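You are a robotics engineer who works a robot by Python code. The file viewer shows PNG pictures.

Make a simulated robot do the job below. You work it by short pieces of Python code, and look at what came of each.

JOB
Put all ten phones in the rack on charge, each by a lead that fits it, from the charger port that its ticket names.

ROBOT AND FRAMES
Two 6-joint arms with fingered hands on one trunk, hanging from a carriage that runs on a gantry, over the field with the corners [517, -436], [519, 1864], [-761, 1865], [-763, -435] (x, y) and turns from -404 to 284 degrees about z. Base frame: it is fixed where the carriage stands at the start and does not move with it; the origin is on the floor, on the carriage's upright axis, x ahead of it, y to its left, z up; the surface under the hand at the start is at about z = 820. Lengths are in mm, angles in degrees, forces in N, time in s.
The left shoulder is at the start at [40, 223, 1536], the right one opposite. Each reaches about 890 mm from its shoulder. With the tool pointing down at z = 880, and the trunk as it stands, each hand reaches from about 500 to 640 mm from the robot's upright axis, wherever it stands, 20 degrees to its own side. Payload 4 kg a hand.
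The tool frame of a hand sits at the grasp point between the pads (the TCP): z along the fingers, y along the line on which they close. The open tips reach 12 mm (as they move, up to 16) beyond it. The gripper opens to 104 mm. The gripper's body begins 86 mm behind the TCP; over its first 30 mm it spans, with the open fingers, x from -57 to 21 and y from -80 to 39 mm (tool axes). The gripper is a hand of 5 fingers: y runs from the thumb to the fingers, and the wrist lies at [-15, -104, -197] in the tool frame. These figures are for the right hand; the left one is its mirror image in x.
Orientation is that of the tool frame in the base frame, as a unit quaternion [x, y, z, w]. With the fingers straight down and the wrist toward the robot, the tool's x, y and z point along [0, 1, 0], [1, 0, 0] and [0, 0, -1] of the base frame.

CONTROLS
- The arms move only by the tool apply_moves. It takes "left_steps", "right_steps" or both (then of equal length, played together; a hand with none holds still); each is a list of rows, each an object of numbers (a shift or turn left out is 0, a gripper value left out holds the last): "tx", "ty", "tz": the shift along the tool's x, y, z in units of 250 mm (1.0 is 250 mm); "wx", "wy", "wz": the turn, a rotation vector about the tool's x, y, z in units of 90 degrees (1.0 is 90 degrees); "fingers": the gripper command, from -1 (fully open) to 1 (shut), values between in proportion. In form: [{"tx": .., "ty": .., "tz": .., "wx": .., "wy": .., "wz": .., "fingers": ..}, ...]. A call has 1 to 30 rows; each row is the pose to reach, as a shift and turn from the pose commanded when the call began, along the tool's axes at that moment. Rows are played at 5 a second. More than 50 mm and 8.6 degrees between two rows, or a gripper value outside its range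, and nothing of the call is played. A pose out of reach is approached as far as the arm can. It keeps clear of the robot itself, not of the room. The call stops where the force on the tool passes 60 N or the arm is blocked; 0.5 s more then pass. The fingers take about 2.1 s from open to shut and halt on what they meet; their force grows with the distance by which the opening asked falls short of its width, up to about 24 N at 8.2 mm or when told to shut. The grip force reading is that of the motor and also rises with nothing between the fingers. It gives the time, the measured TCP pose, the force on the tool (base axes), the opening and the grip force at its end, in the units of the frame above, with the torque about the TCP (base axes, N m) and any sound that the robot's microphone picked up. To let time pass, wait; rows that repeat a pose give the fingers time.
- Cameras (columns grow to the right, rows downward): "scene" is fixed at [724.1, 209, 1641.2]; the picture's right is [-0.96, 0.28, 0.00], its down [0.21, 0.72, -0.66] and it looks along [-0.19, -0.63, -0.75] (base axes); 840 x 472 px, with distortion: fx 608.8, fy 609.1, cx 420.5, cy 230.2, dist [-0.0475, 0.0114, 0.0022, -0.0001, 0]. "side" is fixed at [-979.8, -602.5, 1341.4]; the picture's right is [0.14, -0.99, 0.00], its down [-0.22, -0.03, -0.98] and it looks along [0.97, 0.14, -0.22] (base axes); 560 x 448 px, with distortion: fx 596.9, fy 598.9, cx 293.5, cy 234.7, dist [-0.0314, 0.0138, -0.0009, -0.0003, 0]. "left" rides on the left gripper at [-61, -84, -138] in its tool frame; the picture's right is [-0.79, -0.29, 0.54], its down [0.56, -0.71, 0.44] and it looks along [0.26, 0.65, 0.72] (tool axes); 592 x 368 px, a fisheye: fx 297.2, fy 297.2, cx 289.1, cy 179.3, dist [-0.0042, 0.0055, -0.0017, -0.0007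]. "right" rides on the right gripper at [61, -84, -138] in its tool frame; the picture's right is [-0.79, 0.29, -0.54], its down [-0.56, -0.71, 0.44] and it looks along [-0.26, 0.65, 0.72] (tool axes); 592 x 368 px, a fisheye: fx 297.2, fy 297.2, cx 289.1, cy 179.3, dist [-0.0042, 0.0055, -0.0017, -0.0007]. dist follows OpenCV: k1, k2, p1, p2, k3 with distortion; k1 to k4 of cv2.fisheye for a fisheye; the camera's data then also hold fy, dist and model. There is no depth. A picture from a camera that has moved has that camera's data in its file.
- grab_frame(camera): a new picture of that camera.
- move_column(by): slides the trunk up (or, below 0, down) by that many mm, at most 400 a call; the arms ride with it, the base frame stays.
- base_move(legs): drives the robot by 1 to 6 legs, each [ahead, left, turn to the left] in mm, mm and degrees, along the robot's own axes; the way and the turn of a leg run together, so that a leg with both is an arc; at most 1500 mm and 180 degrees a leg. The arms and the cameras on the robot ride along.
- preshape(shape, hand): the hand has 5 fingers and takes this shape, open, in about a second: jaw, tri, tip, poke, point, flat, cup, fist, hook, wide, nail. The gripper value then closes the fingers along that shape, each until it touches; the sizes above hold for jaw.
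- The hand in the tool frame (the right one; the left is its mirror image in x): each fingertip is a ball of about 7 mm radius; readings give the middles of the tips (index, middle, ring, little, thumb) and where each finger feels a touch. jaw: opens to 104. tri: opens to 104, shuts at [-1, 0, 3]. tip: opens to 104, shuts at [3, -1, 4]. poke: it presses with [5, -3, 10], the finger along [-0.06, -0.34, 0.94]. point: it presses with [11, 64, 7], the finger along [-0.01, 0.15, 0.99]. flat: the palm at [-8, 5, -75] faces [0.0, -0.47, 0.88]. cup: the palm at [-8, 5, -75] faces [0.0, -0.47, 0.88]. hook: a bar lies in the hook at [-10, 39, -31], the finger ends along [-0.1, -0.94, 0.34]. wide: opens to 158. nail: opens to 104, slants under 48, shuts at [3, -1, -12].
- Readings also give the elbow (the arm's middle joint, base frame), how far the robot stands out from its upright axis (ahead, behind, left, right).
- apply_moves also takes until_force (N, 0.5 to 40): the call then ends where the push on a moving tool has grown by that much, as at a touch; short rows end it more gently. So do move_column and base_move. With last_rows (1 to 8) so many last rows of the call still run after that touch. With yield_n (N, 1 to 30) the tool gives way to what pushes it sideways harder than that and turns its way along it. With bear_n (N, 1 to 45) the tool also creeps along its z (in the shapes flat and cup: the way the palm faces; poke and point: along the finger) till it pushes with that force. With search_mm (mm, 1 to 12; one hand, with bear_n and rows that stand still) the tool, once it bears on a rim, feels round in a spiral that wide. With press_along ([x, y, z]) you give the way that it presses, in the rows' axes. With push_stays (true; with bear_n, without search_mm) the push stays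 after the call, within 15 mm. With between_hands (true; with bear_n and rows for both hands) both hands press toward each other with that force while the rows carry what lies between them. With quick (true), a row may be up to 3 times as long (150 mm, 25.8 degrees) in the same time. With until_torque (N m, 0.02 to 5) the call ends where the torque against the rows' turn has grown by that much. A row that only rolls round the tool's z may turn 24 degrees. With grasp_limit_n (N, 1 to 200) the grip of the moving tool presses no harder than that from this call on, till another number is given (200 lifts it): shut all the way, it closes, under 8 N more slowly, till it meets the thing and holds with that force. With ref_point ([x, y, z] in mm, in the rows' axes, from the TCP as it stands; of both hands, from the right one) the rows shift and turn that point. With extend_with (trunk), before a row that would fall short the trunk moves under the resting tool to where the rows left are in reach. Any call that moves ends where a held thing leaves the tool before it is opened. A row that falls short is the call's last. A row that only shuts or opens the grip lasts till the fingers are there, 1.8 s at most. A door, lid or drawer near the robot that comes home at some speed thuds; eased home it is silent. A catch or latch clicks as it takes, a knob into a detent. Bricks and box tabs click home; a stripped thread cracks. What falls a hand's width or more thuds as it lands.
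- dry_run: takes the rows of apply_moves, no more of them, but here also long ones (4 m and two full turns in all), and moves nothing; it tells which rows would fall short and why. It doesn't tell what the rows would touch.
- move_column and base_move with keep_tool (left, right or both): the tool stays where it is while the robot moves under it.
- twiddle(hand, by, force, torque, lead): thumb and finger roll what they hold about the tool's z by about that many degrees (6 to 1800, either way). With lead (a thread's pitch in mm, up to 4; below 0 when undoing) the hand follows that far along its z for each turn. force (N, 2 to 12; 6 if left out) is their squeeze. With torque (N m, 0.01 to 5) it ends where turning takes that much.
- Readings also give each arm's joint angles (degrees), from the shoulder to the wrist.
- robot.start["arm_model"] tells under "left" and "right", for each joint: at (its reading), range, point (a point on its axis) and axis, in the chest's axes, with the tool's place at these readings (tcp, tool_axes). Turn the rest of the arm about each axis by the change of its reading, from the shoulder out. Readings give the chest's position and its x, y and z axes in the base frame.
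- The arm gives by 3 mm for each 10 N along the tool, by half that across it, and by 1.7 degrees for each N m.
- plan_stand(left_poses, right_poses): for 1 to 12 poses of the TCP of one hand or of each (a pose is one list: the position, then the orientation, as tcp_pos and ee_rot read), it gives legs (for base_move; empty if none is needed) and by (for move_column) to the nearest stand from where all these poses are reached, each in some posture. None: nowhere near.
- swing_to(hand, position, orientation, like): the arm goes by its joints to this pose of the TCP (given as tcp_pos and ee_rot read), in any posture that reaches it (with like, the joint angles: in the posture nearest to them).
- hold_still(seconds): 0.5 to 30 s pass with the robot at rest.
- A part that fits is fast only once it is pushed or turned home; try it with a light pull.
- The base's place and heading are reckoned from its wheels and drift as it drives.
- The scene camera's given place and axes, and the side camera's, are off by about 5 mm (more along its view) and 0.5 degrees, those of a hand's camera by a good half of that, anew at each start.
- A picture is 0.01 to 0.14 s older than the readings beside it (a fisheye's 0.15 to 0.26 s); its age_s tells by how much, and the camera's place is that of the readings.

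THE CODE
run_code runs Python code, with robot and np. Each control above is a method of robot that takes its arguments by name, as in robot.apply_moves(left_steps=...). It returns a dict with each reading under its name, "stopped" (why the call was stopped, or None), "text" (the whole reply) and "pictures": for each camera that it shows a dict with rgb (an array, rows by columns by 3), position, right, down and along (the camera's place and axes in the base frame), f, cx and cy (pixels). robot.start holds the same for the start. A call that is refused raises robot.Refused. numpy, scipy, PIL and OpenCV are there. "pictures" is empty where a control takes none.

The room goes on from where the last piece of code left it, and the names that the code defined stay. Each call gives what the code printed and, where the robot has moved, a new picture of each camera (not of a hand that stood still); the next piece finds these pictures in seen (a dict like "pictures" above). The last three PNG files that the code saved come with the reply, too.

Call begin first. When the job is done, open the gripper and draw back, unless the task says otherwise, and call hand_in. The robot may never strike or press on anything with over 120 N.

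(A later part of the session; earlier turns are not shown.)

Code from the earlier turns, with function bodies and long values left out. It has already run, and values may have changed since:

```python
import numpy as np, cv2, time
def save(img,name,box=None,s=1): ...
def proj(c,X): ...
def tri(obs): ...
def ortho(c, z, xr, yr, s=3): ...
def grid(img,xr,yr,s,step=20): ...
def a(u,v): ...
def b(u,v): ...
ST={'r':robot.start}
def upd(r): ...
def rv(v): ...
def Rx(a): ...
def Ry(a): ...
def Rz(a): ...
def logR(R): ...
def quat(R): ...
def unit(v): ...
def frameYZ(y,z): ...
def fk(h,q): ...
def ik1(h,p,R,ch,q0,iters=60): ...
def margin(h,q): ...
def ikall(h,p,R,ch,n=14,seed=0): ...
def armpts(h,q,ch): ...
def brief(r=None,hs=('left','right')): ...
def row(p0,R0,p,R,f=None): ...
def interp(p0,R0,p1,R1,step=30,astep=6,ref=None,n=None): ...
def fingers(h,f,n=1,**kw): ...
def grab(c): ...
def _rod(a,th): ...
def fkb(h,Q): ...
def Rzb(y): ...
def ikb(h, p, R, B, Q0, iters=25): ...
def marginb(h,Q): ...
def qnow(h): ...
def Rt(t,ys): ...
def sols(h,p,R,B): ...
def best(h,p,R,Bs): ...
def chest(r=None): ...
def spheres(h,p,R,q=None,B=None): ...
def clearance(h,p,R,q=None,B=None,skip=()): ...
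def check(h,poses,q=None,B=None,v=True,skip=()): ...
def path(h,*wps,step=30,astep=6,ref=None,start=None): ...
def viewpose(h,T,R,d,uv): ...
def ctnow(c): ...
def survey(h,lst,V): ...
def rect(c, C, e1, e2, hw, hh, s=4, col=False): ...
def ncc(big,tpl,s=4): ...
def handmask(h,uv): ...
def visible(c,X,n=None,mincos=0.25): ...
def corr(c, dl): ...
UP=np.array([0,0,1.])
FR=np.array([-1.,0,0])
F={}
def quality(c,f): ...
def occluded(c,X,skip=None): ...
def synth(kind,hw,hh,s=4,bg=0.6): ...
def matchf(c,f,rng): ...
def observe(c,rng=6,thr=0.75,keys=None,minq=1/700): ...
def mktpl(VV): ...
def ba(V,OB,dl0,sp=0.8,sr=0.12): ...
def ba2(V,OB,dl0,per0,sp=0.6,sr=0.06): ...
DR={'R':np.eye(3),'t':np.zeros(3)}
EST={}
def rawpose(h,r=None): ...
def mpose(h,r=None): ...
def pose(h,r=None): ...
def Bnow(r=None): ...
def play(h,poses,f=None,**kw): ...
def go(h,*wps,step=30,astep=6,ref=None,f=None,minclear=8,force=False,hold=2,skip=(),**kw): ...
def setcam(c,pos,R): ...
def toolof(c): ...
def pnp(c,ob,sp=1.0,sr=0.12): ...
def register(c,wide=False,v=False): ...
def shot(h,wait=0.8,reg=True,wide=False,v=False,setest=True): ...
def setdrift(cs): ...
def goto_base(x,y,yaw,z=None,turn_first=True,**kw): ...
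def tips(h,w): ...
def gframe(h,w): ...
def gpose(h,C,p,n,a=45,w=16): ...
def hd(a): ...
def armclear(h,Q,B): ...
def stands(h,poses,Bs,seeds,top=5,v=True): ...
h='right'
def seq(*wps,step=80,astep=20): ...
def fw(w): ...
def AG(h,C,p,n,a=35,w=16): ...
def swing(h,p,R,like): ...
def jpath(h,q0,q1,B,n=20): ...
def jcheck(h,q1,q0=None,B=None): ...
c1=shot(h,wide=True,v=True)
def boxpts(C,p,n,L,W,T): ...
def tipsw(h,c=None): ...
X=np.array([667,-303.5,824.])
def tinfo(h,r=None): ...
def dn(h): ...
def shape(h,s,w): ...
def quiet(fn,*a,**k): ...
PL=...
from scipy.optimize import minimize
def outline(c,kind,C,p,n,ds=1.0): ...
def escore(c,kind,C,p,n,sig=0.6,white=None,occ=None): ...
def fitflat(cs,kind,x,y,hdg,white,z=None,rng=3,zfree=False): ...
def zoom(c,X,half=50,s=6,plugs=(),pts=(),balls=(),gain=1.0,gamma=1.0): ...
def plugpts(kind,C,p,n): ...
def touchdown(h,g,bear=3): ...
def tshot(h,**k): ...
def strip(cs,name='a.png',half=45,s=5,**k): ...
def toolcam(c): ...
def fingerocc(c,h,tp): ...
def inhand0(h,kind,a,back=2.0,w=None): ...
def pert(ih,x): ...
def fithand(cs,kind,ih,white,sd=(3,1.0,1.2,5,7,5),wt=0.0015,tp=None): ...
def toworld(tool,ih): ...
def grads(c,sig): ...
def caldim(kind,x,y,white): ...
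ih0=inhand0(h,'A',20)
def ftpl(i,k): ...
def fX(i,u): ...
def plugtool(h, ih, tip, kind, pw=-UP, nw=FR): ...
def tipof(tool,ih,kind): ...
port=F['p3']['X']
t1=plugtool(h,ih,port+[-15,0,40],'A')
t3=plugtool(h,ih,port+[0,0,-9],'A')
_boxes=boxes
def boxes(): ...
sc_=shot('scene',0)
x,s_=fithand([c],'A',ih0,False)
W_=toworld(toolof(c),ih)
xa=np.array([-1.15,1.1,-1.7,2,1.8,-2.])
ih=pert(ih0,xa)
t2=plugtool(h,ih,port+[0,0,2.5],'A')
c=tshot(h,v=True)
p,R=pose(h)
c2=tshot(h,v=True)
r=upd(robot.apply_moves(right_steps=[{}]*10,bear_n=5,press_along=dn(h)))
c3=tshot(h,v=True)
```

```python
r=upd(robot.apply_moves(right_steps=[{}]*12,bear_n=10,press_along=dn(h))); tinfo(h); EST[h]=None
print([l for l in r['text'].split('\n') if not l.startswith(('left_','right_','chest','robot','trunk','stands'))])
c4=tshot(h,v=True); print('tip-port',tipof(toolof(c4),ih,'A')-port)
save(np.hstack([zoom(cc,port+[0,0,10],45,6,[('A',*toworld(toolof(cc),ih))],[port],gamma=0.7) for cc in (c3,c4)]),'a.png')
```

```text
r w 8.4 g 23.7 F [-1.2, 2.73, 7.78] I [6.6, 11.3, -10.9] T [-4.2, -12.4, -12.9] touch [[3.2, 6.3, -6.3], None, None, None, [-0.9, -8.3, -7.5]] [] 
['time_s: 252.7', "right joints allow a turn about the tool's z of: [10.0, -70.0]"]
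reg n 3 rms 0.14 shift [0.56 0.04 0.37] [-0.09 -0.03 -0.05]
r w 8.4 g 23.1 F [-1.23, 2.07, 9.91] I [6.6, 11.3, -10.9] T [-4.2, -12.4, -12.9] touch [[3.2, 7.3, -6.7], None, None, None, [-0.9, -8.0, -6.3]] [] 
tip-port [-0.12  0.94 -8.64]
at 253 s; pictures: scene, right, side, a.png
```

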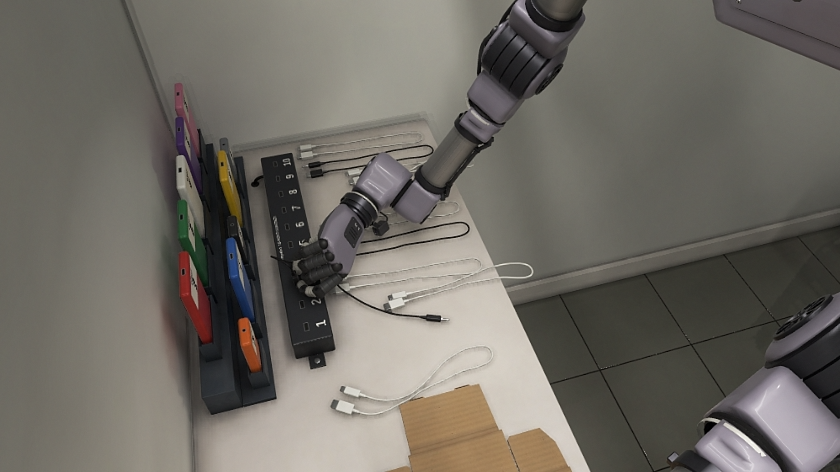

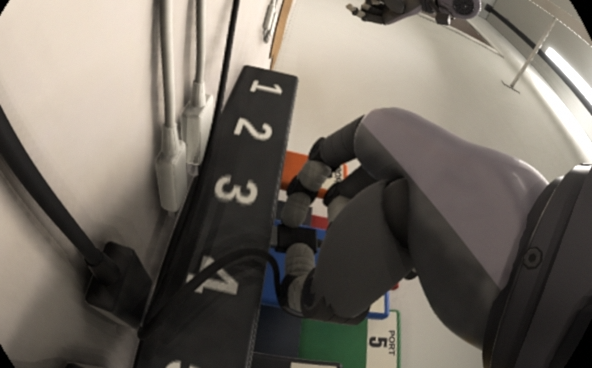

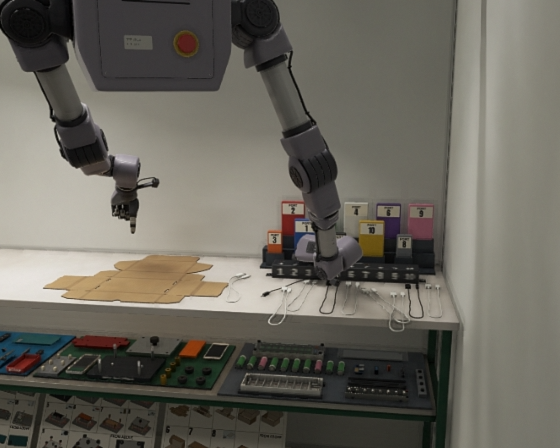

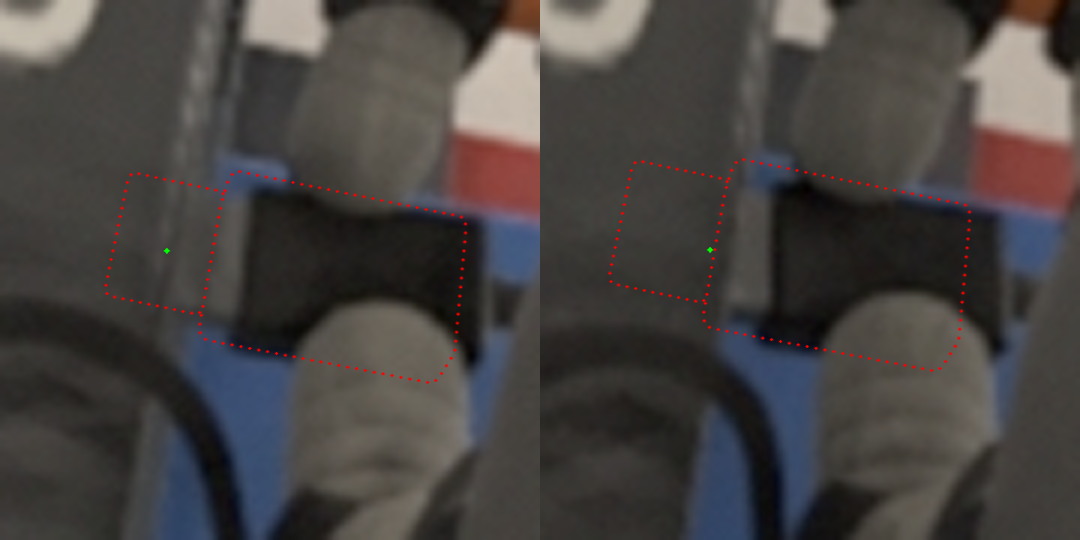

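```python
def lean(c,kind,W0,occ=None,sd=(3,1.5,0.6,3,3,8)):
    ct=c; sd=np.array(sd,float); h=c['hand']; occ=fingerocc(c,h,ST['r'][h+'_fingertips'])
    f=lambda x,sig:-escore(c,kind,*pert(W0,x),sig,None,occ)+0.0015*np.sum((x/sd)**2)
    v=min([np.array([a_,b_,0,0,0,c_]) for a_ in (-6,-4,-2,0,2) for b_ in (-3,-1.5,0,1.5,3) for c_ in (-10,-5,0,5,10)],key=lambda x:f(x,1.2)); st=np.array([1,0.7,.5,2,2,3.])
    for sig in (1.2,0.6):
        v=minimize(f,v,args=(sig,),method='Nelder-Mead',options=dict(initial_simplex=np.vstack([v,v+np.diag(st)]),xatol=0.03,fatol=1e-5,maxfev=400)).x
    return pert(W0,v)
def report(c,kind,W0,port):
    W_=lean(c,kind,W0); print('  plug tip-port',W_[0]+W_[1]*(PL[kind]['L']/2+PL[kind]['l'])-port,'axis',W_[1],'cam z',round(c['position'][2],1)); return W_
W4=report(c4,'A',toworld(toolof(c4),ih),port)
sA=shot('scene',0)
EST[h]=None; p,R=pose(h); go(h,(p+[0,0,4],R),step=1.5,minclear=-5); c5=tshot(h,v=True); W5=report(c5,'A',toworld(toolof(c5),ih),port); sB=shot('scene',0)
save(np.hstack([zoom(c4,port+[0,0,10],35,6,[('A',*W4)],[port],gamma=0.7),zoom(c5,port+[0,0,10],35,6,[('A',*W5)],[port],gamma=0.7),zoom(sA,port+[0,0,15],21,10,[('A',*W4)],[port],gamma=0.6)]),'a.png')
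```

```text
plug tip-port [ 0.33 -1.24 -3.68] axis [ 0.03 -0.07 -1.  ] cam z 852.3
reg n 3 rms 0.13 shift [ 0.03  2.2  -0.78] [-0.17  0.01 -0.01]
r w 7.6 g 10.0 F [-0.81, 1.47, 0.69] I [6.6, 11.3, -10.9] T [-2.5, -13.4, -13.0] touch [[3.0, 7.5, -7.4], None, None, None, [-0.4, -8.5, -8.9]] [] 
  plug tip-port [-1.1  -1.45 -4.07] axis [ 0.01 -0.02 -1.  ] cam z 854.4
at 256 s; pictures: scene, side, a.png
```

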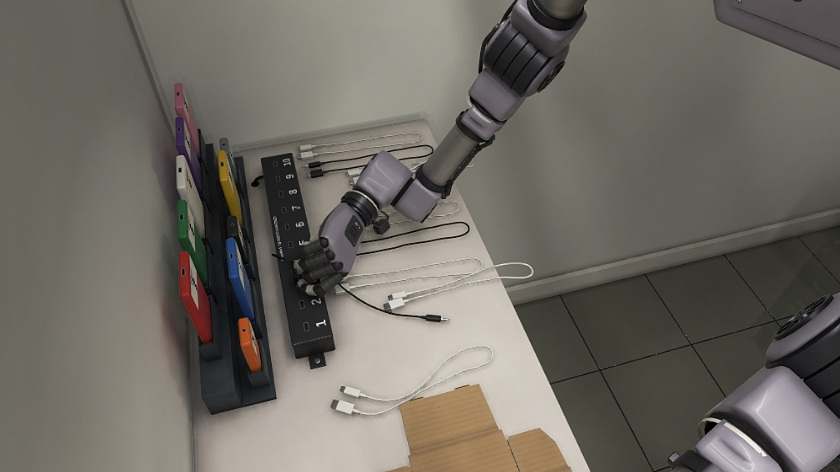

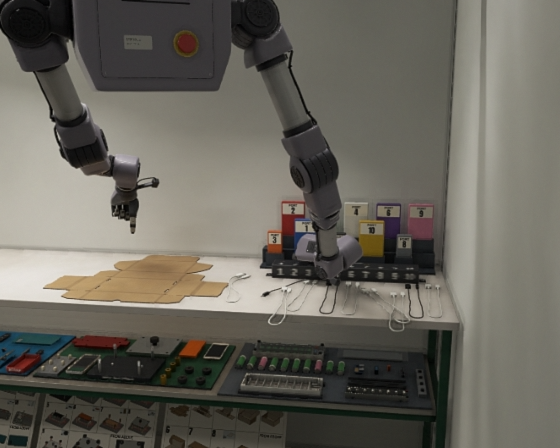

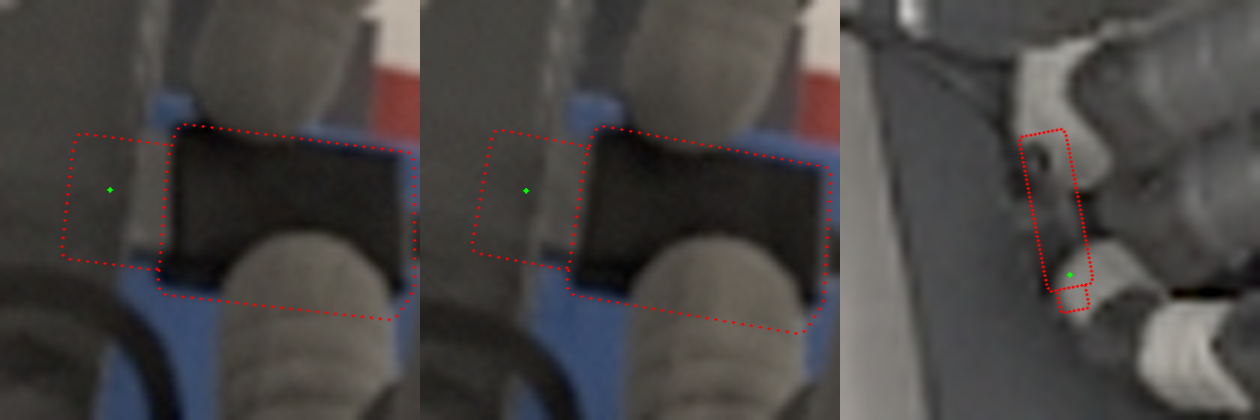

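```python
def rest(r): return [l for l in r['text'].split('\n') if not l.startswith(('left_','right_','chest','robot','trunk','stands','time_s','left joints','right joints'))]
EST[h]=None; p,R=pose(h); go(h,(p+[-0.7,1.3,0],R),step=1,minclear=-5); tinfo(h)
r=upd(robot.apply_moves(right_steps=[{}]*5,bear_n=13,search_mm=2,press_along=dn(h))); tinfo(h); print(rest(r)); EST[h]=None
c6=tshot(h,v=True); print('tip-port',tipof(toolof(c6),ih,'A')-port); sB=shot('scene',0)
save(np.hstack([zoom(c5,port+[0,0,10],35,6,[],[port],gamma=0.7),zoom(c6,port+[0,0,10],35,6,[],[port],gamma=0.7),zoom(sB,port+[0,0,15],21,10,[],[port,port+[0,0,28]],gamma=0.6)]),'a.png')
```

```text
r w 7.0 g 10.7 F [0.51, -0.2, -1.96] I [6.7, 10.4, -10.5] T [-1.3, -14.2, -12.9] touch [[3.2, 7.2, -6.4], None, None, None, [0.3, -9.2, -8.2]] [] 
r w 5.1 g 23.5 F [-1.17, 0.0, 5.88] I [7.0, 10.9, -9.5] T [-5.5, -11.6, -13.5] touch [[2.6, 6.3, -4.7], None, None, None, [-3.5, -8.9, -6.5]] ['the right tool went since the first touch: [-1.7, 0.4, -5.2]', 'stopped in row 5 (right hand): it sank and bears again, or is held from two sides; the commanded pose is now the measured one'] stopped in row 5 (right hand): it sank and bears again, or is held from two sides; the commanded pose is now the measured one
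['the right tool went since the first touch: [-1.7, 0.4, -5.2]', 'stopped in row 5 (right hand): it sank and bears again, or is held from two sides; the commanded pose is now the measured one']
reg n 3 rms 0.1 shift [ 0.45 -0.05 -0.06] [-0.03 -0.01 -0.06]
r w 5.1 g 23.6 F [-1.15, -0.33, 2.27] I [7.0, 10.9, -9.5] T [-5.5, -11.6, -13.5] touch [[2.7, 6.7, -4.3], None, None, None, [-1.9, -9.8, -5.1]] [] 
tip-port [ -3.31   1.68 -12.42]
at 261 s; pictures: scene, right, side, a.png
```

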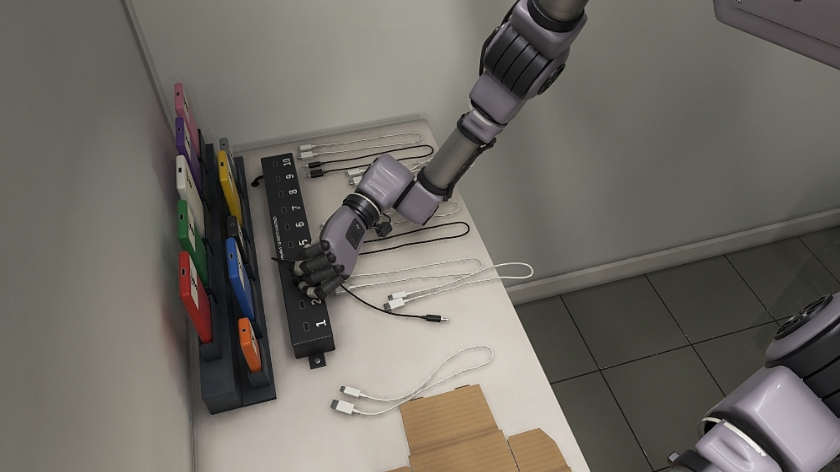

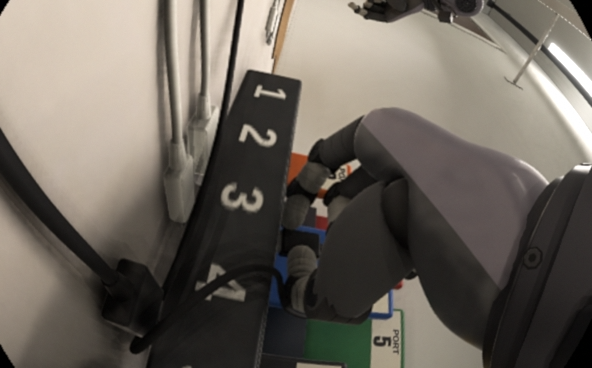

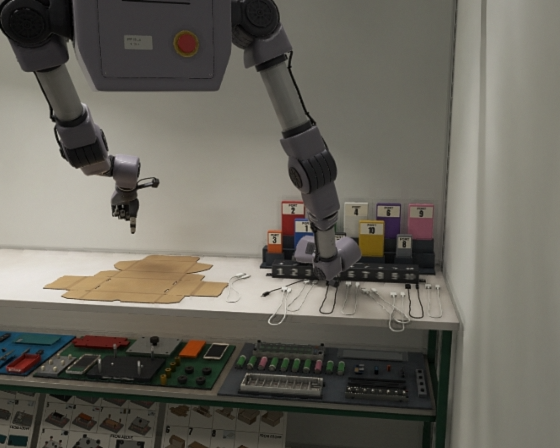

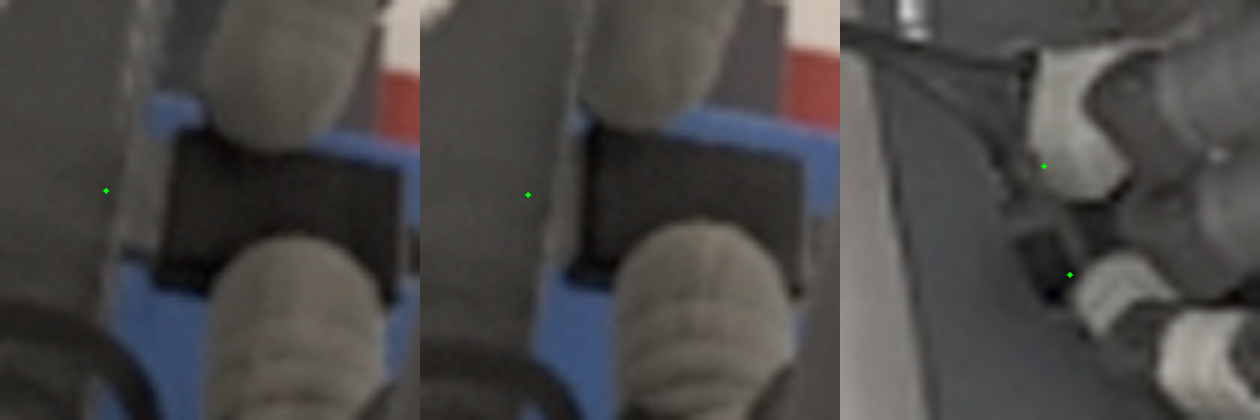

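```python
fingers(h,fw(26),2); tinfo(h); EST[h]=None; p,R=pose(h)
go(h,(p+[-20,0,10],R),(p+[-50,0,45],R),step=10,minclear=-5); c7=shot(h,v=True)
Rv=frameYZ([0.5,1,0.0],[0.5,-0.1,-0.8]); v_=viewpose(h,port+[0,0,15],Rv,190,(215,200)); print(v_[0]); check(h,path(h,((660,-380,960),Rv),v_))
go(h,((660,-380,960),Rv),v_); c8=shot(h,v=True); sB=shot('scene',0)
save(np.hstack([zoom(c7,port+[0,0,10],35,6,[],[port],gamma=0.7),zoom(c8,port+[0,0,10],35,6,[],[port],gamma=0.7),zoom(sB,port+[0,0,15],21,10,[],[port,port+[0,0,28]],gamma=0.6)]),'a.png')
```

```text
r w 27.4 g 0.0 F [-0.36, -0.02, 2.03] I [7.3, 18.8, -11.7] T [0.9, -21.0, -13.7] touch None [] 
reg n 5 rms 0.16 shift [-0.09  1.71  0.29] [-0.11 -0.34 -0.26]
[ 756.47 -430.84  919.98]
{'n': 11, 'bad': (4, 13), 'margin': 20, 'jump': 33, 'clear': (36.6, 'blue', 13, 10), 'q': array([-28.,  39.,   0.,  74., -37.,  15.,  30.])}
Traceback (most recent call last):
  File "code46", line 5, in <module>
    go(h,((660,-380,960),Rv),v_); c8=shot(h,v=True); sB=shot('scene',0)
    ~~^^^^^^^^^^^^^^^^^^^^^^^^^^
RuntimeError: path refused {'n': 11, 'bad': (4, 13), 'margin': 20, 'jump': 33, 'clear': (36.6, 'blue', 13, 10), 'q': array([-28.,  39.,   0.,  74., -37.,  15.,  30.])}
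at 265 s; pictures: scene, right, side
```

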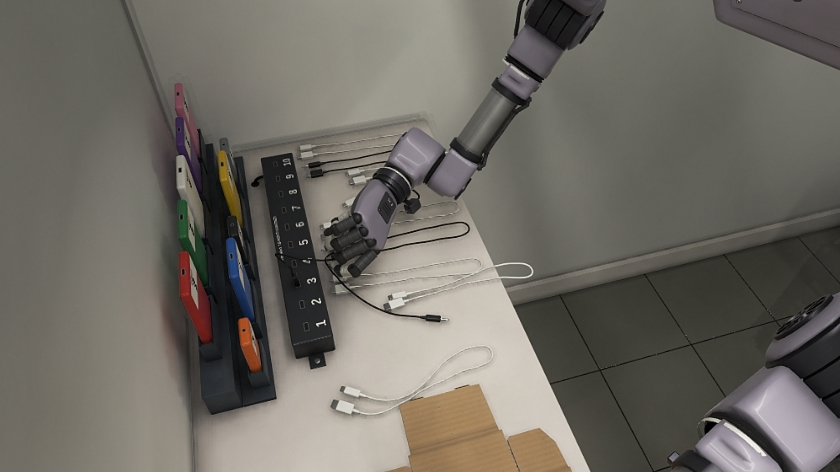

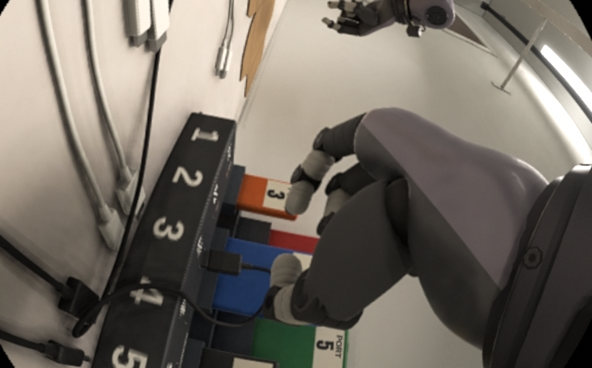

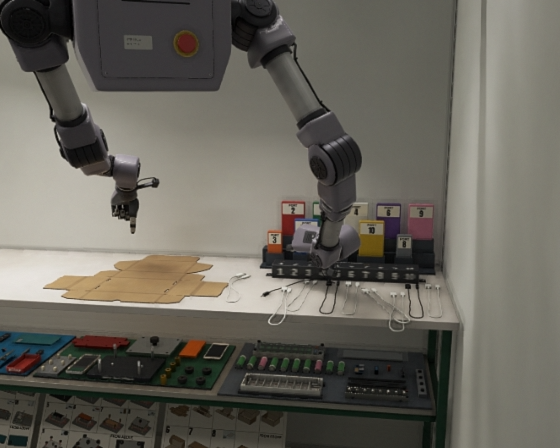

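```python
sB=shot('scene',0)
def seated(kind,port,gap=0): return (kind,port+[0,0,PL[kind]['L']/2+gap],-UP,FR)
def gapfit(c,kind,port,white=None):
    gs=np.arange(-1,12,0.25); s_=[escore(c,kind,*seated(kind,port,g)[1:],0.6,white,occ=lambda pts:np.linalg.norm(pts-proj(c,port+[0,0,-4]),axis=1)<0) for g in gs]; return gs[int(np.argmax(s_))]
print(gapfit(c7,'A',port))
save(np.hstack([zoom(c7,port+[0,0,12],32,8,[],[port],gamma=0.6),zoom(c7,port+[0,0,12],32,8,[seated('A',port,4)],[port],gamma=0.6),zoom(sB,port+[0,0,15],16,16,[],[port,port+[0,0,28]],gamma=0.6)]),'a.png')
```

```text
4.5
at 265 s; pictures: a.png
```

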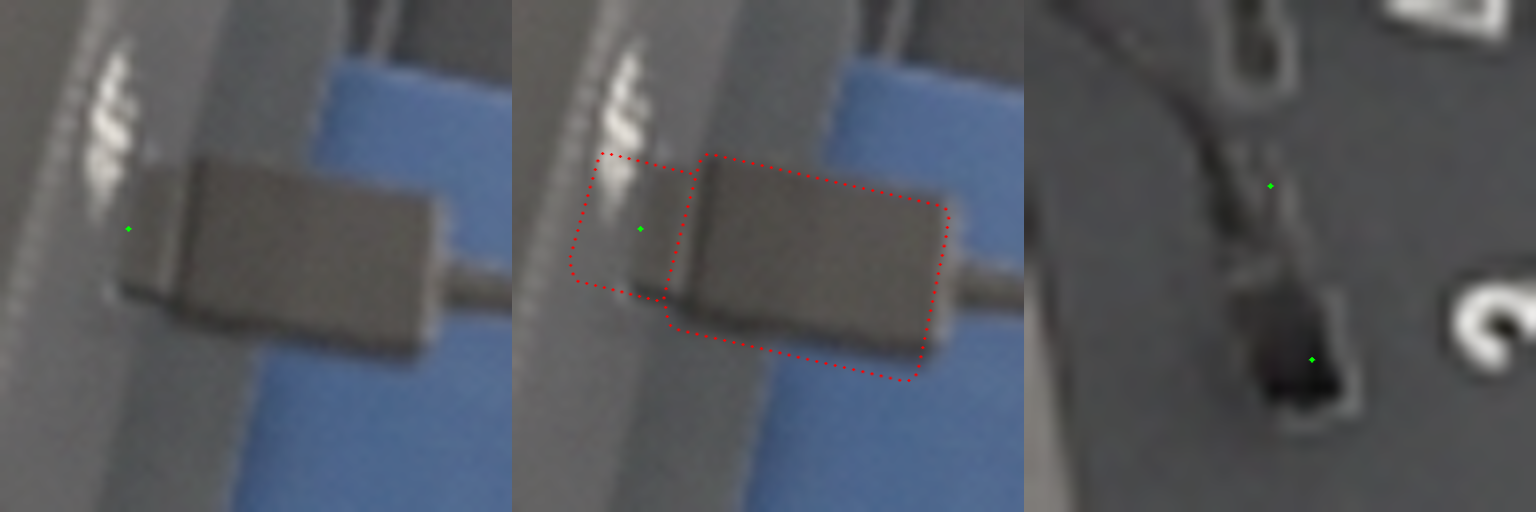

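```python
p,R=pose(h); g=gpose(h,port+[1.5,0,20],-UP,FR,45,15.4)
go(h,(np.array([660,-400,950.]),R),minclear=-5); 
print(check(h,path(h,(np.array([680,-407,945.]),g[1]))))
shape(h,'tip',26); g=gpose(h,port+[1.8,0,20],-UP,FR,45,15.4); zt=g[1][:,2]
check(h,path(h,(g[0]-zt*70,g[1]),g))
go(h,(g[0]-zt*70,g[1])); c=shot(h,v=True); go(h,(g[0]-zt*18,g[1])); c=tshot(h,v=True); print(pose(h)[0]-(g[0]-zt*18))
save(zoom(c,port+[0,0,20],50,6,[seated('A',port,5)],[port],balls=c['tips'],gamma=0.7),'a.png')
```

```text
{'n': 4, 'bad': None, 'margin': 23, 'jump': 13, 'clear': (94.3, 'charger', 10, 3), 'q': array([-43.,  35.,   0.,  90.,  -4.,  19., -19.])}
{'n': 4, 'bad': None, 'margin': 23, 'jump': 13, 'clear': (94.3, 'charger', 10, 3), 'q': array([-43.,  35.,   0.,  90.,  -4.,  19., -19.])}
{'n': 7, 'bad': None, 'margin': 25, 'jump': 14, 'clear': (26.3, 'charger', 10, 6), 'q': array([-23.,  30.,   0.,  62., -26.,  32.,  -5.])}
reg n 9 rms 0.17 shift [ 0.22  1.22 -0.87] [ 0.06 -0.01  0.16]
reg n 8 rms 0.19 shift [ 1.09  0.49 -0.23] [0.1  0.02 0.23]
r w 25.6 g 0.1 F [-0.42, 0.14, 0.32] I [6.9, 18.5, 3.9] T [-0.2, -21.7, 3.7] touch None [] 
[ 1.82 -0.29 -0.27]
at 273 s; pictures: scene, right, side, a.png
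```

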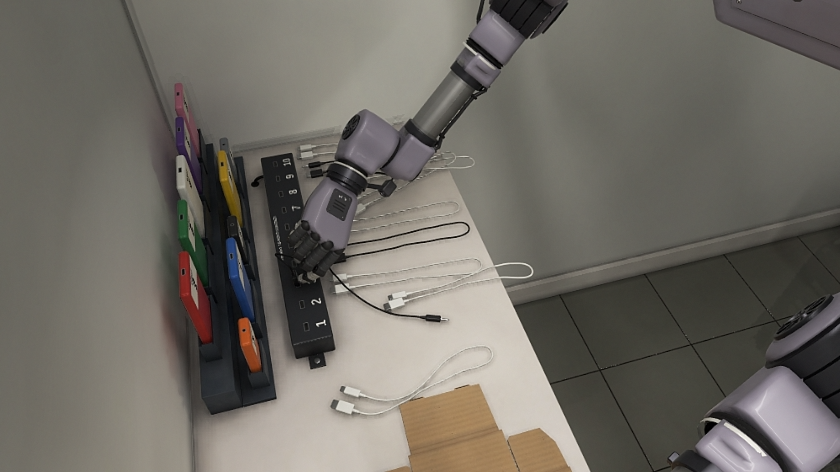

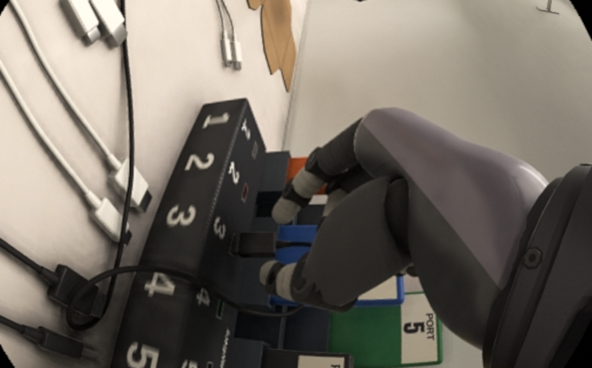

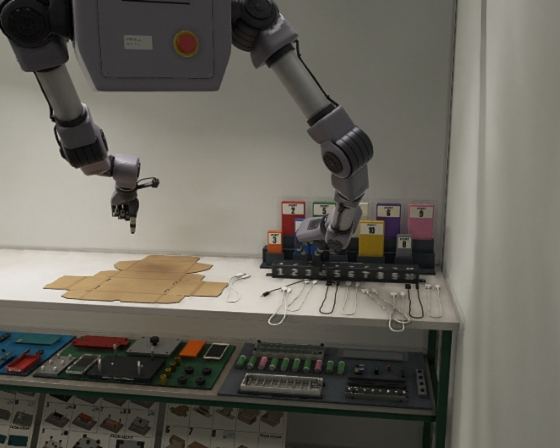

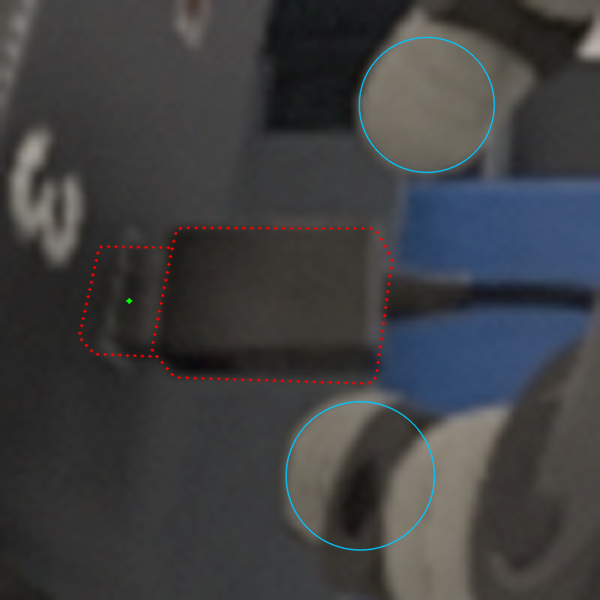

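```python
g=gpose(h,port+[1.2,0,20.5],-UP,FR,45,15.4); go(h,g,step=6); c=shot(h); go(h,g,step=6)
fingers(h,1.0,4,grasp_limit_n=200); c0=tshot(h); print(np.mean(c0['tips'],0)-port)
go(h,(pose(h)[0]+[-1.2,0,0],None)); cs=[c0]
for fN in (7,12):
    r=upd(robot.apply_moves(right_steps=[{}]*14,bear_n=fN,press_along=dn(h))); EST[h]=None; print(rest(r))
    c=tshot(h); cs.append(c); print(fN,np.mean(c['tips'],0)-port,c['n'])
save(np.hstack([zoom(c,port+[0,0,15],35,6,[seated('A',port,5)],[port],gamma=0.6) for c in cs]),'a.png')
```

```text
r w 13.0 g 24.6 F [-1.03, 1.8, -0.01] I [7.1, 12.5, 3.0] T [-1.9, -10.1, 2.0] touch [[6.1, 10.7, 2.4], None, None, None, [-0.7, -5.5, 1.6]] [] 
[ 0.36  2.18 20.87]
[]
r w 12.4 g 24.0 F [-0.18, 0.68, 6.0] I [7.3, 13.2, 4.4] T [-0.9, -10.4, 2.3] touch [[6.4, 8.9, 3.3], None, None, None, [0.3, -5.4, 1.7]] [] 
7 [ 0.41  3.22 19.25] 8
[]
r w 12.9 g 23.5 F [0.16, 0.23, 12.45] I [6.8, 13.2, 3.6] T [-0.9, -10.4, 2.3] touch [[6.1, 8.9, 2.6], None, None, None, [1.6, -5.8, 2.2]] [] 
12 [ 1.24  3.21 18.6 ] 8
at 287 s; pictures: scene, right, side, a.png
```

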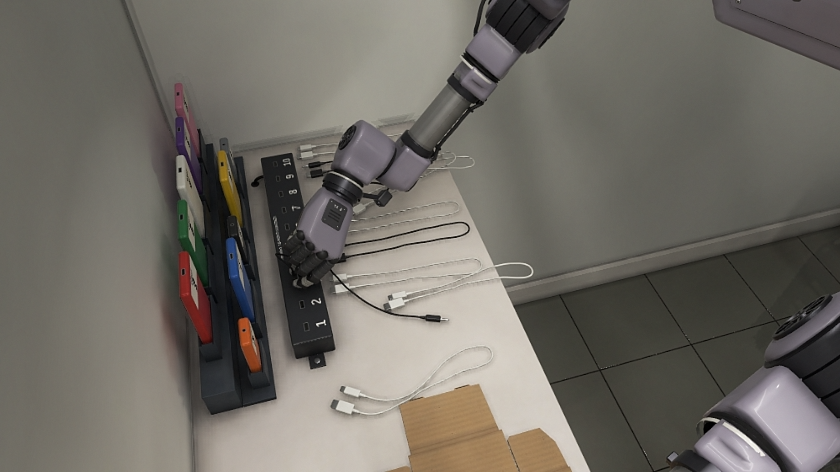

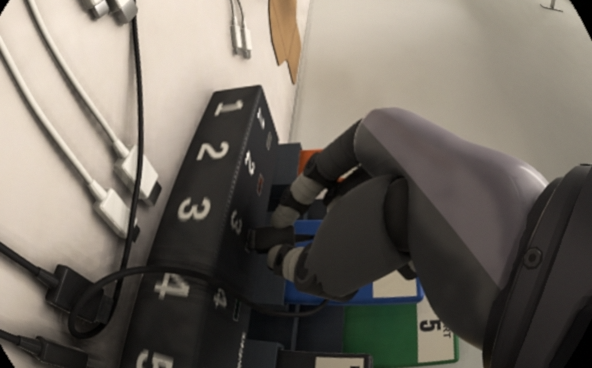

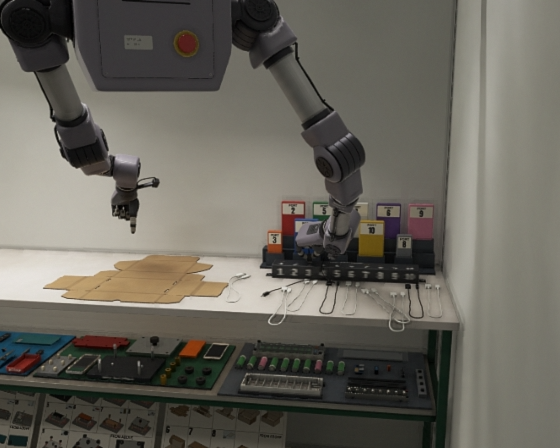

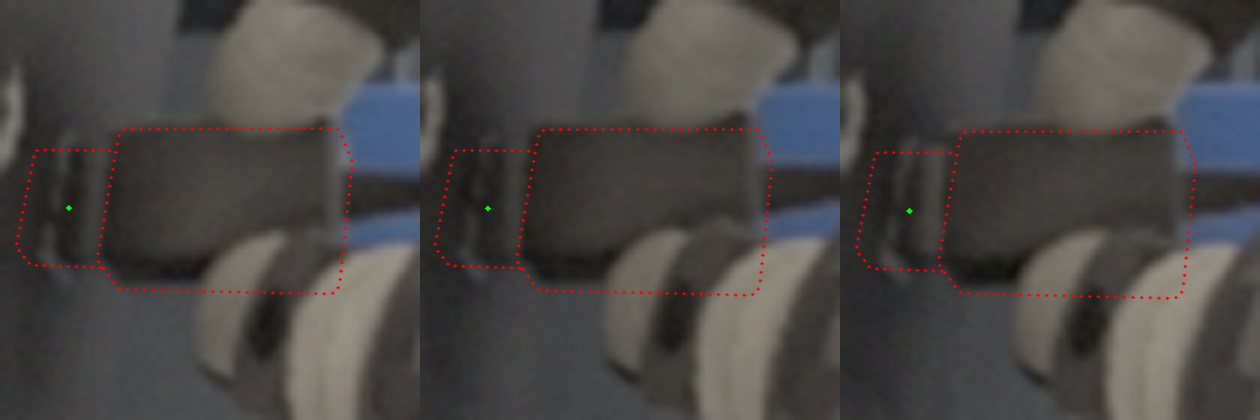

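```python
go(h,(pose(h)[0]+[0,-1.8,1.5],None),hold=3); c=tshot(h); cs=[c]; print(np.mean(c['tips'],0)-port,c['n'])
for fN in (16,20):
    r=upd(robot.apply_moves(right_steps=[{}]*12,bear_n=fN,press_along=dn(h))); EST[h]=None; print(rest(r))
    c=tshot(h); cs.append(c); d=np.mean(c['tips'],0)-port; print(fN,d,c['n'])
    if d[2]<15: break
save(np.hstack([zoom(c,port+[0,0,15],35,6,[seated('A',port,5)],[port],gamma=0.6) for c in cs]),'a.png')
```

```text
r w 12.8 g 24.7 F [0.2, 1.02, 7.09] I [6.8, 13.2, 3.6] T [0.9, -11.5, 2.2] touch [[6.0, 8.9, 3.1], None, None, None, [1.8, -5.6, 1.5]] [] 
[ 0.28  1.28 18.84] 8
['heard: snap']
r w 13.1 g 24.0 F [-1.44, 1.16, 15.92] I [6.8, 13.2, 3.6] T [0.0, -10.6, 1.9] touch [[6.6, 9.3, 2.3], None, None, None, [0.8, -6.0, 2.2]] [] 
16 [ 0.61  1.18 14.24] 6
at 293 s; pictures: scene, right, side, a.png
```

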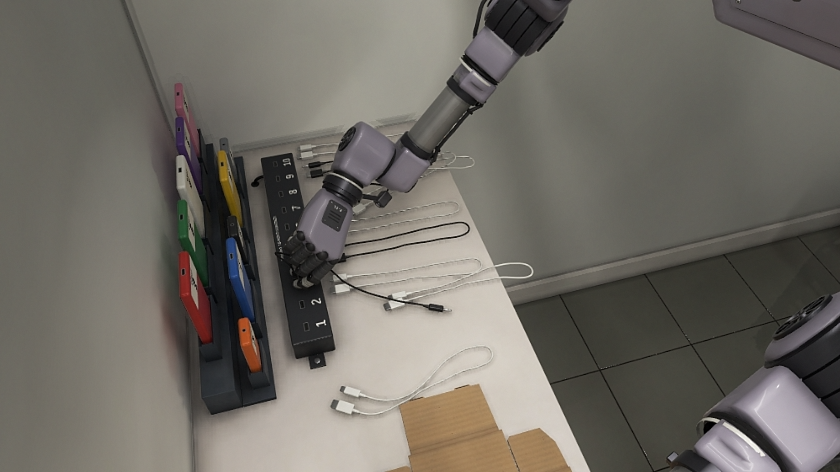

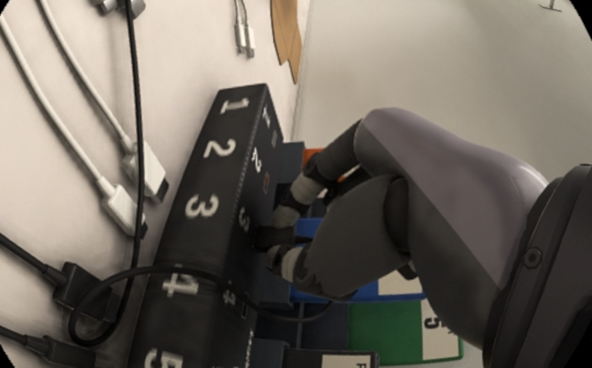

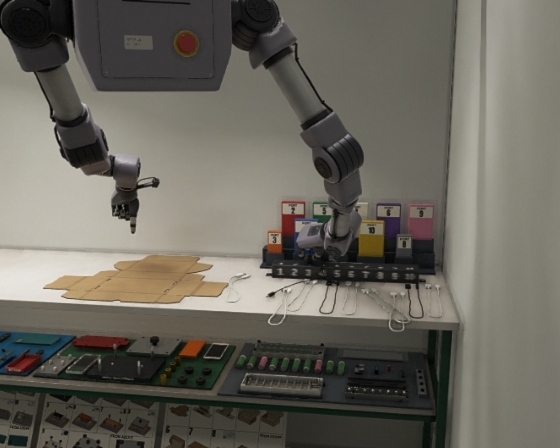

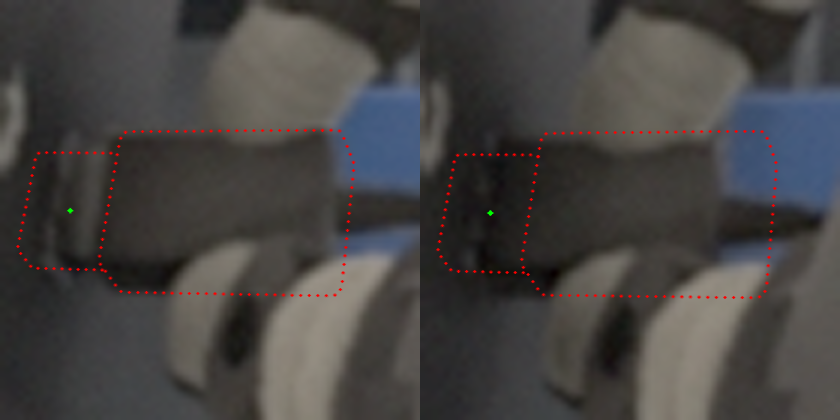

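```python
go(h,(pose(h)[0]+[0,0,4.5],None),step=1.5,hold=2); tinfo(h); fingers(h,fw(26),2); p,R=pose(h)
go(h,(p-R[:,2]*25,R),(p+[-75,0,75],R),step=10); c=shot(h,v=True); print('gap',gapfit(c,'A',port))
shape(h,'nail',18); sB=shot('scene',0)
xr=(500,900);yr=(-560,-160)
save(grid(ortho(sB,824,xr,yr,2.2),xr,yr,2.2,40),'a.png')
```

```text
r w 13.0 g 24.3 F [0.44, 2.18, 6.12] I [7.9, 12.0, 2.7] T [0.0, -10.6, 1.9] touch [[6.0, 8.7, 3.5], None, None, None, [0.9, -5.4, 2.1]] [] 
reg n 10 rms 0.12 shift [ 0.15  0.43 -0.16] [ 0.01 -0.    0.1 ]
gap -0.25
at 306 s; pictures: scene, right, side, a.png
```

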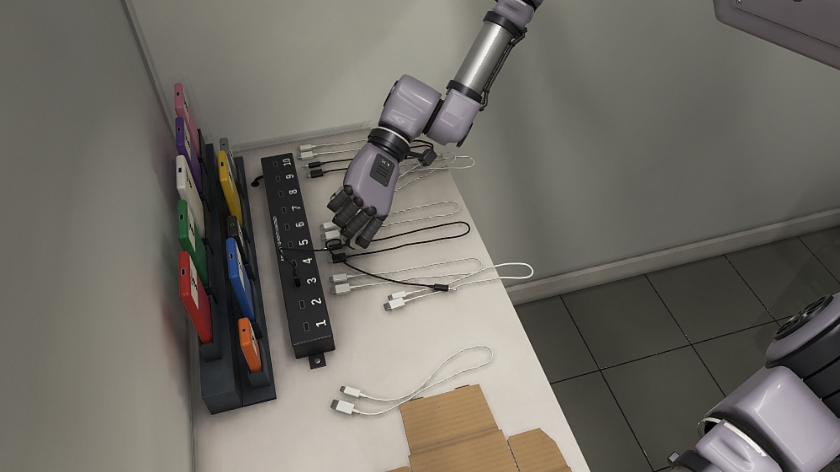

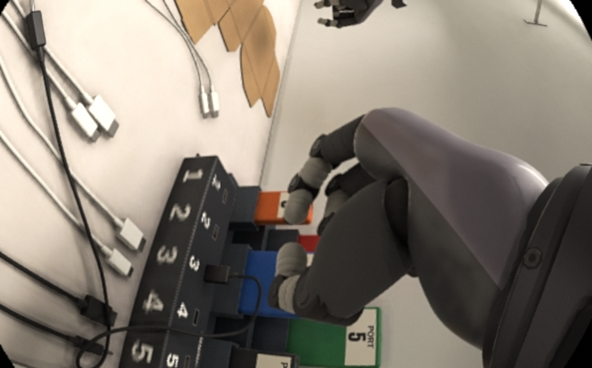

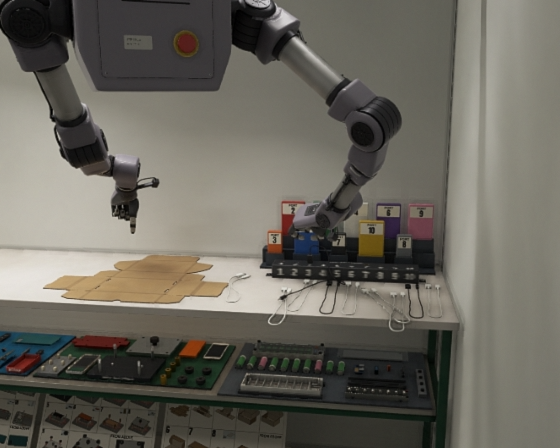

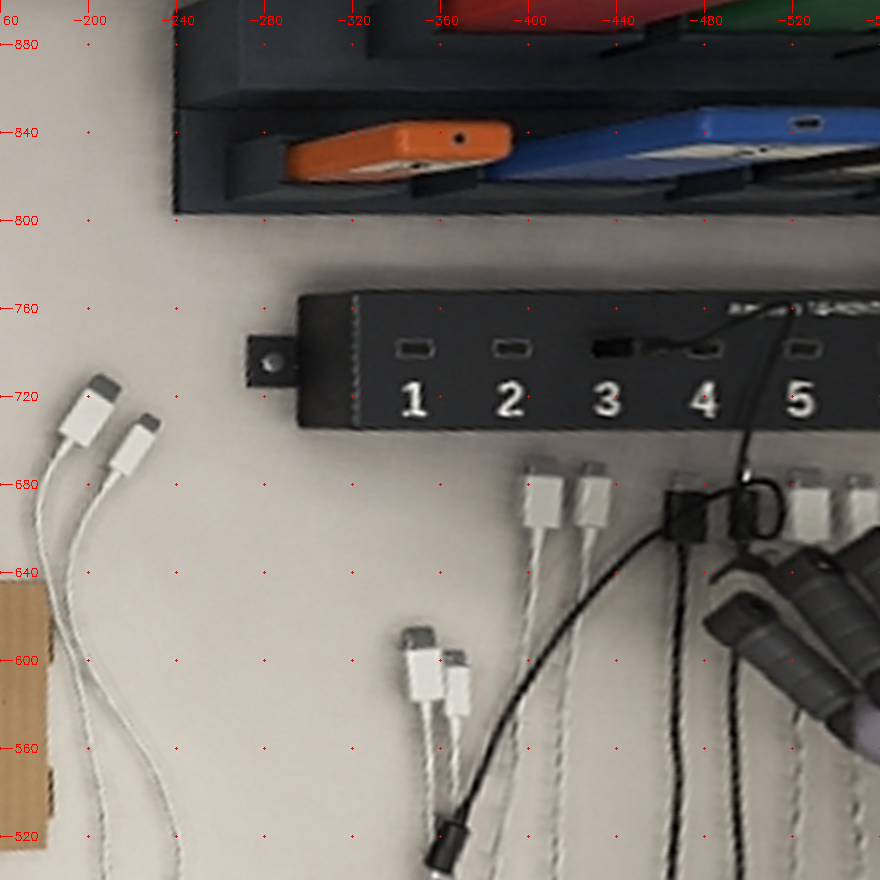

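```python
so=F['s_orange']['X']
pk=gpose(h,(515,-363,830),hd(160),UP,25,8.4); pk2=(pk[0]+[20,0,100],pk[1])
for yw in (0,25,50):
    ins=gpose(h,so+[0,0,45],-UP,Rz(yw)@FR,25,8.4); ins2=gpose(h,so+[0,0,13],-UP,Rz(yw)@FR,25,8.4)
    mid=(np.array([680,-300,980.]),interp(*pk,*ins,n=3)[1][1])
    print(yw,clearance(h,*ins2)); o=stands(h,seq(pk,pk2,mid,ins,ins2),np.array([Bnow()]),[[-10,30,0,70,-30,40,0],[-10,30,0,70,100,-50,-130]])
Bs=np.array([[x,y,z,w] for x in range(0,401,50) for y in range(-300,201,50) for z in (1400,1450,1500,1550) for w in range(-10,91,10)],float)
ins=gpose(h,so+[0,0,45],-UP,FR,25,8.4); ins2=gpose(h,so+[0,0,13],-UP,FR,25,8.4); mid=(np.array([680,-300,980.]),interp(*pk,*ins,n=3)[1][1])
for s in [[-10,30,0,70,-30,40,0],[-10,30,0,70,100,-50,-130]]: o=stands(h,seq(pk,pk2,mid,ins,ins2),Bs,[s],4); print()
print(Bnow(),qnow(h))
```

```text
0 (6.3, 'orange', 10)
9 [ 199.18 -149.13 1502.3    30.04] margin 23 clear 107 q5 6 [-28  29  60 -76  47  96] [-10  20  65 -17  28 -29]
25 (-1.6, 'blue', 9)
24 [ 199.18 -149.13 1502.3    30.04] margin 24 clear 111 q5 25 [-28  29  60 -76  47  96] [  2  27  39 -41  62 -14]
50 (-22.7, 'blue', 8)
42 [ 150.  -50. 1400.   10.] margin 42 clear 149 q5 34 [ -8  38  63 -94  71 109] [ 14  21  54 -61  41   9]
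42 [ 200.  -50. 1450.   10.] margin 42 clear 163 q5 29 [-13  35  59 -93  67 100] [  7  19  55 -53  41  -1]
41 [ 150.    0. 1400.   10.] margin 41 clear 154 q5 33 [ -6  41  55 -90  74 101] [ 15  25  49 -55  45   6]
40 [ 200.    0. 1450.   10.] margin 40 clear 168 q5 29 [-11  38  50 -88  69  93] [  8  23  50 -49  46  -3]

35 [  50. -150. 1400.   20.] margin 35 clear 142 q5 29 [ -4  32  84  72 -70 -38] [  22   23   65   94  -29 -137]
35 [  50. -200. 1400.   20.] margin 35 clear 134 q5 27 [ -2  26  87  64 -72 -34] [  23   17   66   84  -27 -132]
32 [ 100. -100. 1400.   10.] margin 32 clear 137 q5 36 [  0  28  84  67 -79 -44] [  21   18   68   88  -36 -137]
31 [   0. -250. 1400.   30.] margin 36 clear 95 q5 21 [ -3  31  85  68 -65 -29] [  25   24   58   93  -21 -136]

[ 199.18 -149.13 1502.3    30.04] [-46.4  36.2   0.   94.5   3.   17.1 -26.4]
at 306 s; pictures: none, as the robot has not moved
```

```python
EST['left']=None; p,R=pose('left'); B=Bnow()
tgt=B[:3]+Rz(B[3])@np.array([430,230,-300]); o=check('left',path('left',(tgt,R)))
if o['bad'] is None: go('left',(tgt,R))
def basecheck(B1,turn_first=True,hands=('left','right')):
    B0=Bnow(); B1=np.array(B1,float); L=[B0.copy()]
    def add(b):
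        a=L[-1].copy()
        for s in np.linspace(0,1,9)[1:]: L.append(a+(b-a)*s)
    b=B0.copy()
    if B1[2]>B0[2]: b[2]=B1[2]; add(b.copy())
    if turn_first: b[3]=B1[3]; add(b.copy()); b[:2]=B1[:2]; add(b.copy())
    else: b[:2]=B1[:2]; add(b.copy()); b[3]=B1[3]; add(b.copy())
    add(B1); out={}
    for hh in hands:
        q=qnow(hh); pp,RR,_,_=fkb(hh,q[None]); cl=[]; zmin=1e9
        for B_ in L:
            Rc=Rz(B_[3]); P_=Rc@pp[0]+B_[:3]; cl.append(clearance(hh,P_,Rc@RR[0],q,B_))
        out[hh]=(min(cl),np.round(P_))
    return out
def base(x,y,z,yaw,minc=60):
    o=[(min(v[0][0] for v in basecheck((x,y,z,yaw),tf).values()),tf) for tf in (True,False)]; cl,tf=max(o)
    if cl<minc: raise RuntimeError('base path too close %s'%basecheck((x,y,z,yaw),tf))
    goto_base(x,y,yaw,z,tf); print('base',Bnow(),'clear',cl)
print(qnow('left'))
p,R=pose(h); go(h,(np.array([600,-400,1090.]),R))
print(basecheck((150,-50,1400,10)))
base(150,-50,1400,10); print(pose(h)[0],qnow(h))
```

```text
{'n': 14, 'bad': (1, 7), 'margin': 0, 'jump': 16, 'clear': (142.2, 'wallx', 6, 0), 'q': array([  11.,   46.,    0.,  144.,  164.,  110., -142.])}
[  31.4  -16.2    0.    48.   156.7   44.5 -164.5]
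Traceback (most recent call last):
  File "code53", line 26, in <module>
    p,R=pose(h); go(h,(np.array([600,-400,1090.]),R))
                 ~~^^^^^^^^^^^^^^^^^^^^^^^^^^^^^^^^^^
RuntimeError: path refused {'n': 6, 'bad': (2, 71), 'margin': 0, 'jump': 49, 'clear': (62.8, 'wally', 19, 1), 'q': array([ -60.,   78.,    0.,  144.,   92.,   57., -106.])}
at 306 s; pictures: none, as the robot has not moved
```

```python
def jswing(h,q1,minc=40,v=True):
    q1=np.array(q1,float); cl=jcheck(h,q1)
    if v: print('swing',h,cl)
    c0=clearance(h,*pose(h),qnow(h),Bnow())[0]
    if cl[0][0]<min(minc,c0-5): raise RuntimeError('swing too close')
    p,R,_=jpath(h,q1,q1,Bnow(),2)[0]; return swing(h,p,R,q1)
for q in ([-20,10,0,130,110,30,-110],[-30,5,0,130,100,40,-100],[-10,10,0,125,100,30,-100]):
    q=np.array(q,float); pp,RR,pts,_=fkb('left',q[None]); print(pp[0],pts[0][2],pts[0][4],jcheck('left',q))
Bn=np.array([150,-50,1400,10.]); pre=(pk[0]+[20,0,130],pk[1]); Q,E=ikb(h,*pre,Bn,[-8,38,0,63,-94,71,109]); print(Q,E); q1=Q[0]; print(jcheck(h,q1))
```

```text
[ 481.63  314.81 -301.74] [ -47.44  282.74 -328.75] [ 271.37  239.08 -312.17] ((121.7, 'wallx', 6, 0), array([458.49, 151.95, 946.26]), array([ 744.5 ,  383.78, 1200.56]))
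[ 401.93  351.28 -369.86] [-105.16  252.99 -311.96] [ 214.31  231.03 -350.09] ((110.5, 'table', 10, 6), array([371.24, 151.95, 924.85]), array([ 744.5 ,  361.41, 1132.44]))
[ 531.91  335.92 -246.97] [  10.97  282.74 -338.94] [ 329.19  254.39 -295.07] ((121.7, 'wallx', 6, 0), array([491.45, 151.95, 950.08]), array([ 744.5 ,  423.67, 1255.33]))
[[-13.06  53.53   0.    83.79 -83.85  71.82 126.62]] [0.04]
((107.5, 'charger', 10, 0), array([ 662.05, -408.55,  952.46]), array([ 702.16, -260.41, 1054.04]))
at 306 s; pictures: none, as the robot has not moved
```

```python
STOW={'left':np.array([-10,10,0,125,100,30,-100.]),'right':np.array([-10,10,0,125,-100,30,100.])}
jswing('left',STOW['left']); jswing(h,q1); print(qnow('left'),qnow(h))
base(150,-50,1400,10)
go(h,(np.array([610,-363,950.]),pk[1])); c1=shot(h,wide=True,v=True)
if c1['n']>=5: setdrift([c1])
go(h,(pk[0]+[25,0,55],pk[1])); c2=shot(h,v=True)
X=np.array([515,-363,827.])
save(np.hstack([zoom(c1,X,40,6),zoom(c2,X,60,4)]),'a.png')
```

```text
swing left ((121.7, 'wallx', 6, 0), array([491.45, 151.95, 950.08]), array([ 744.5 ,  423.67, 1255.33]))
Traceback (most recent call last):
  File "code55", line 3, in <module>
    jswing('left',STOW['left']); jswing(h,q1); print(qnow('left'),qnow(h))
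    ~~~~~~^^^^^^^^^^^^^^^^^^^^^
  File "code54", line 7, in jswing
    p,R,_=jpath(h,q1,q1,Bnow(),2)[0]; return swing(h,p,R,q1)
                                             ~~~~~^^^^^^^^^^
  File "code21", line 6, in swing
    pb=DR['R'].T@(np.array(p)-DR['t']); r=upd(robot.swing_to(hand=h,position=[float(x) for x in pb],orientation=quat(DR['R'].T@R),like=[float(x) for x in like])); EST[h]=None
                                              ~~~~~~~~~~~~~~^^^^^^^^^^^^^^^^^^^^^^^^^^^^^^^^^^^^^^^^^^^^^^^^^^^^^^^^^^^^^^^^^^^^^^^^^^^^^^^^^^^^^^^^^^^^^^^^^^^^
Refused: it found no way there; nothing moved
at 306 s; pictures: scene, side
```

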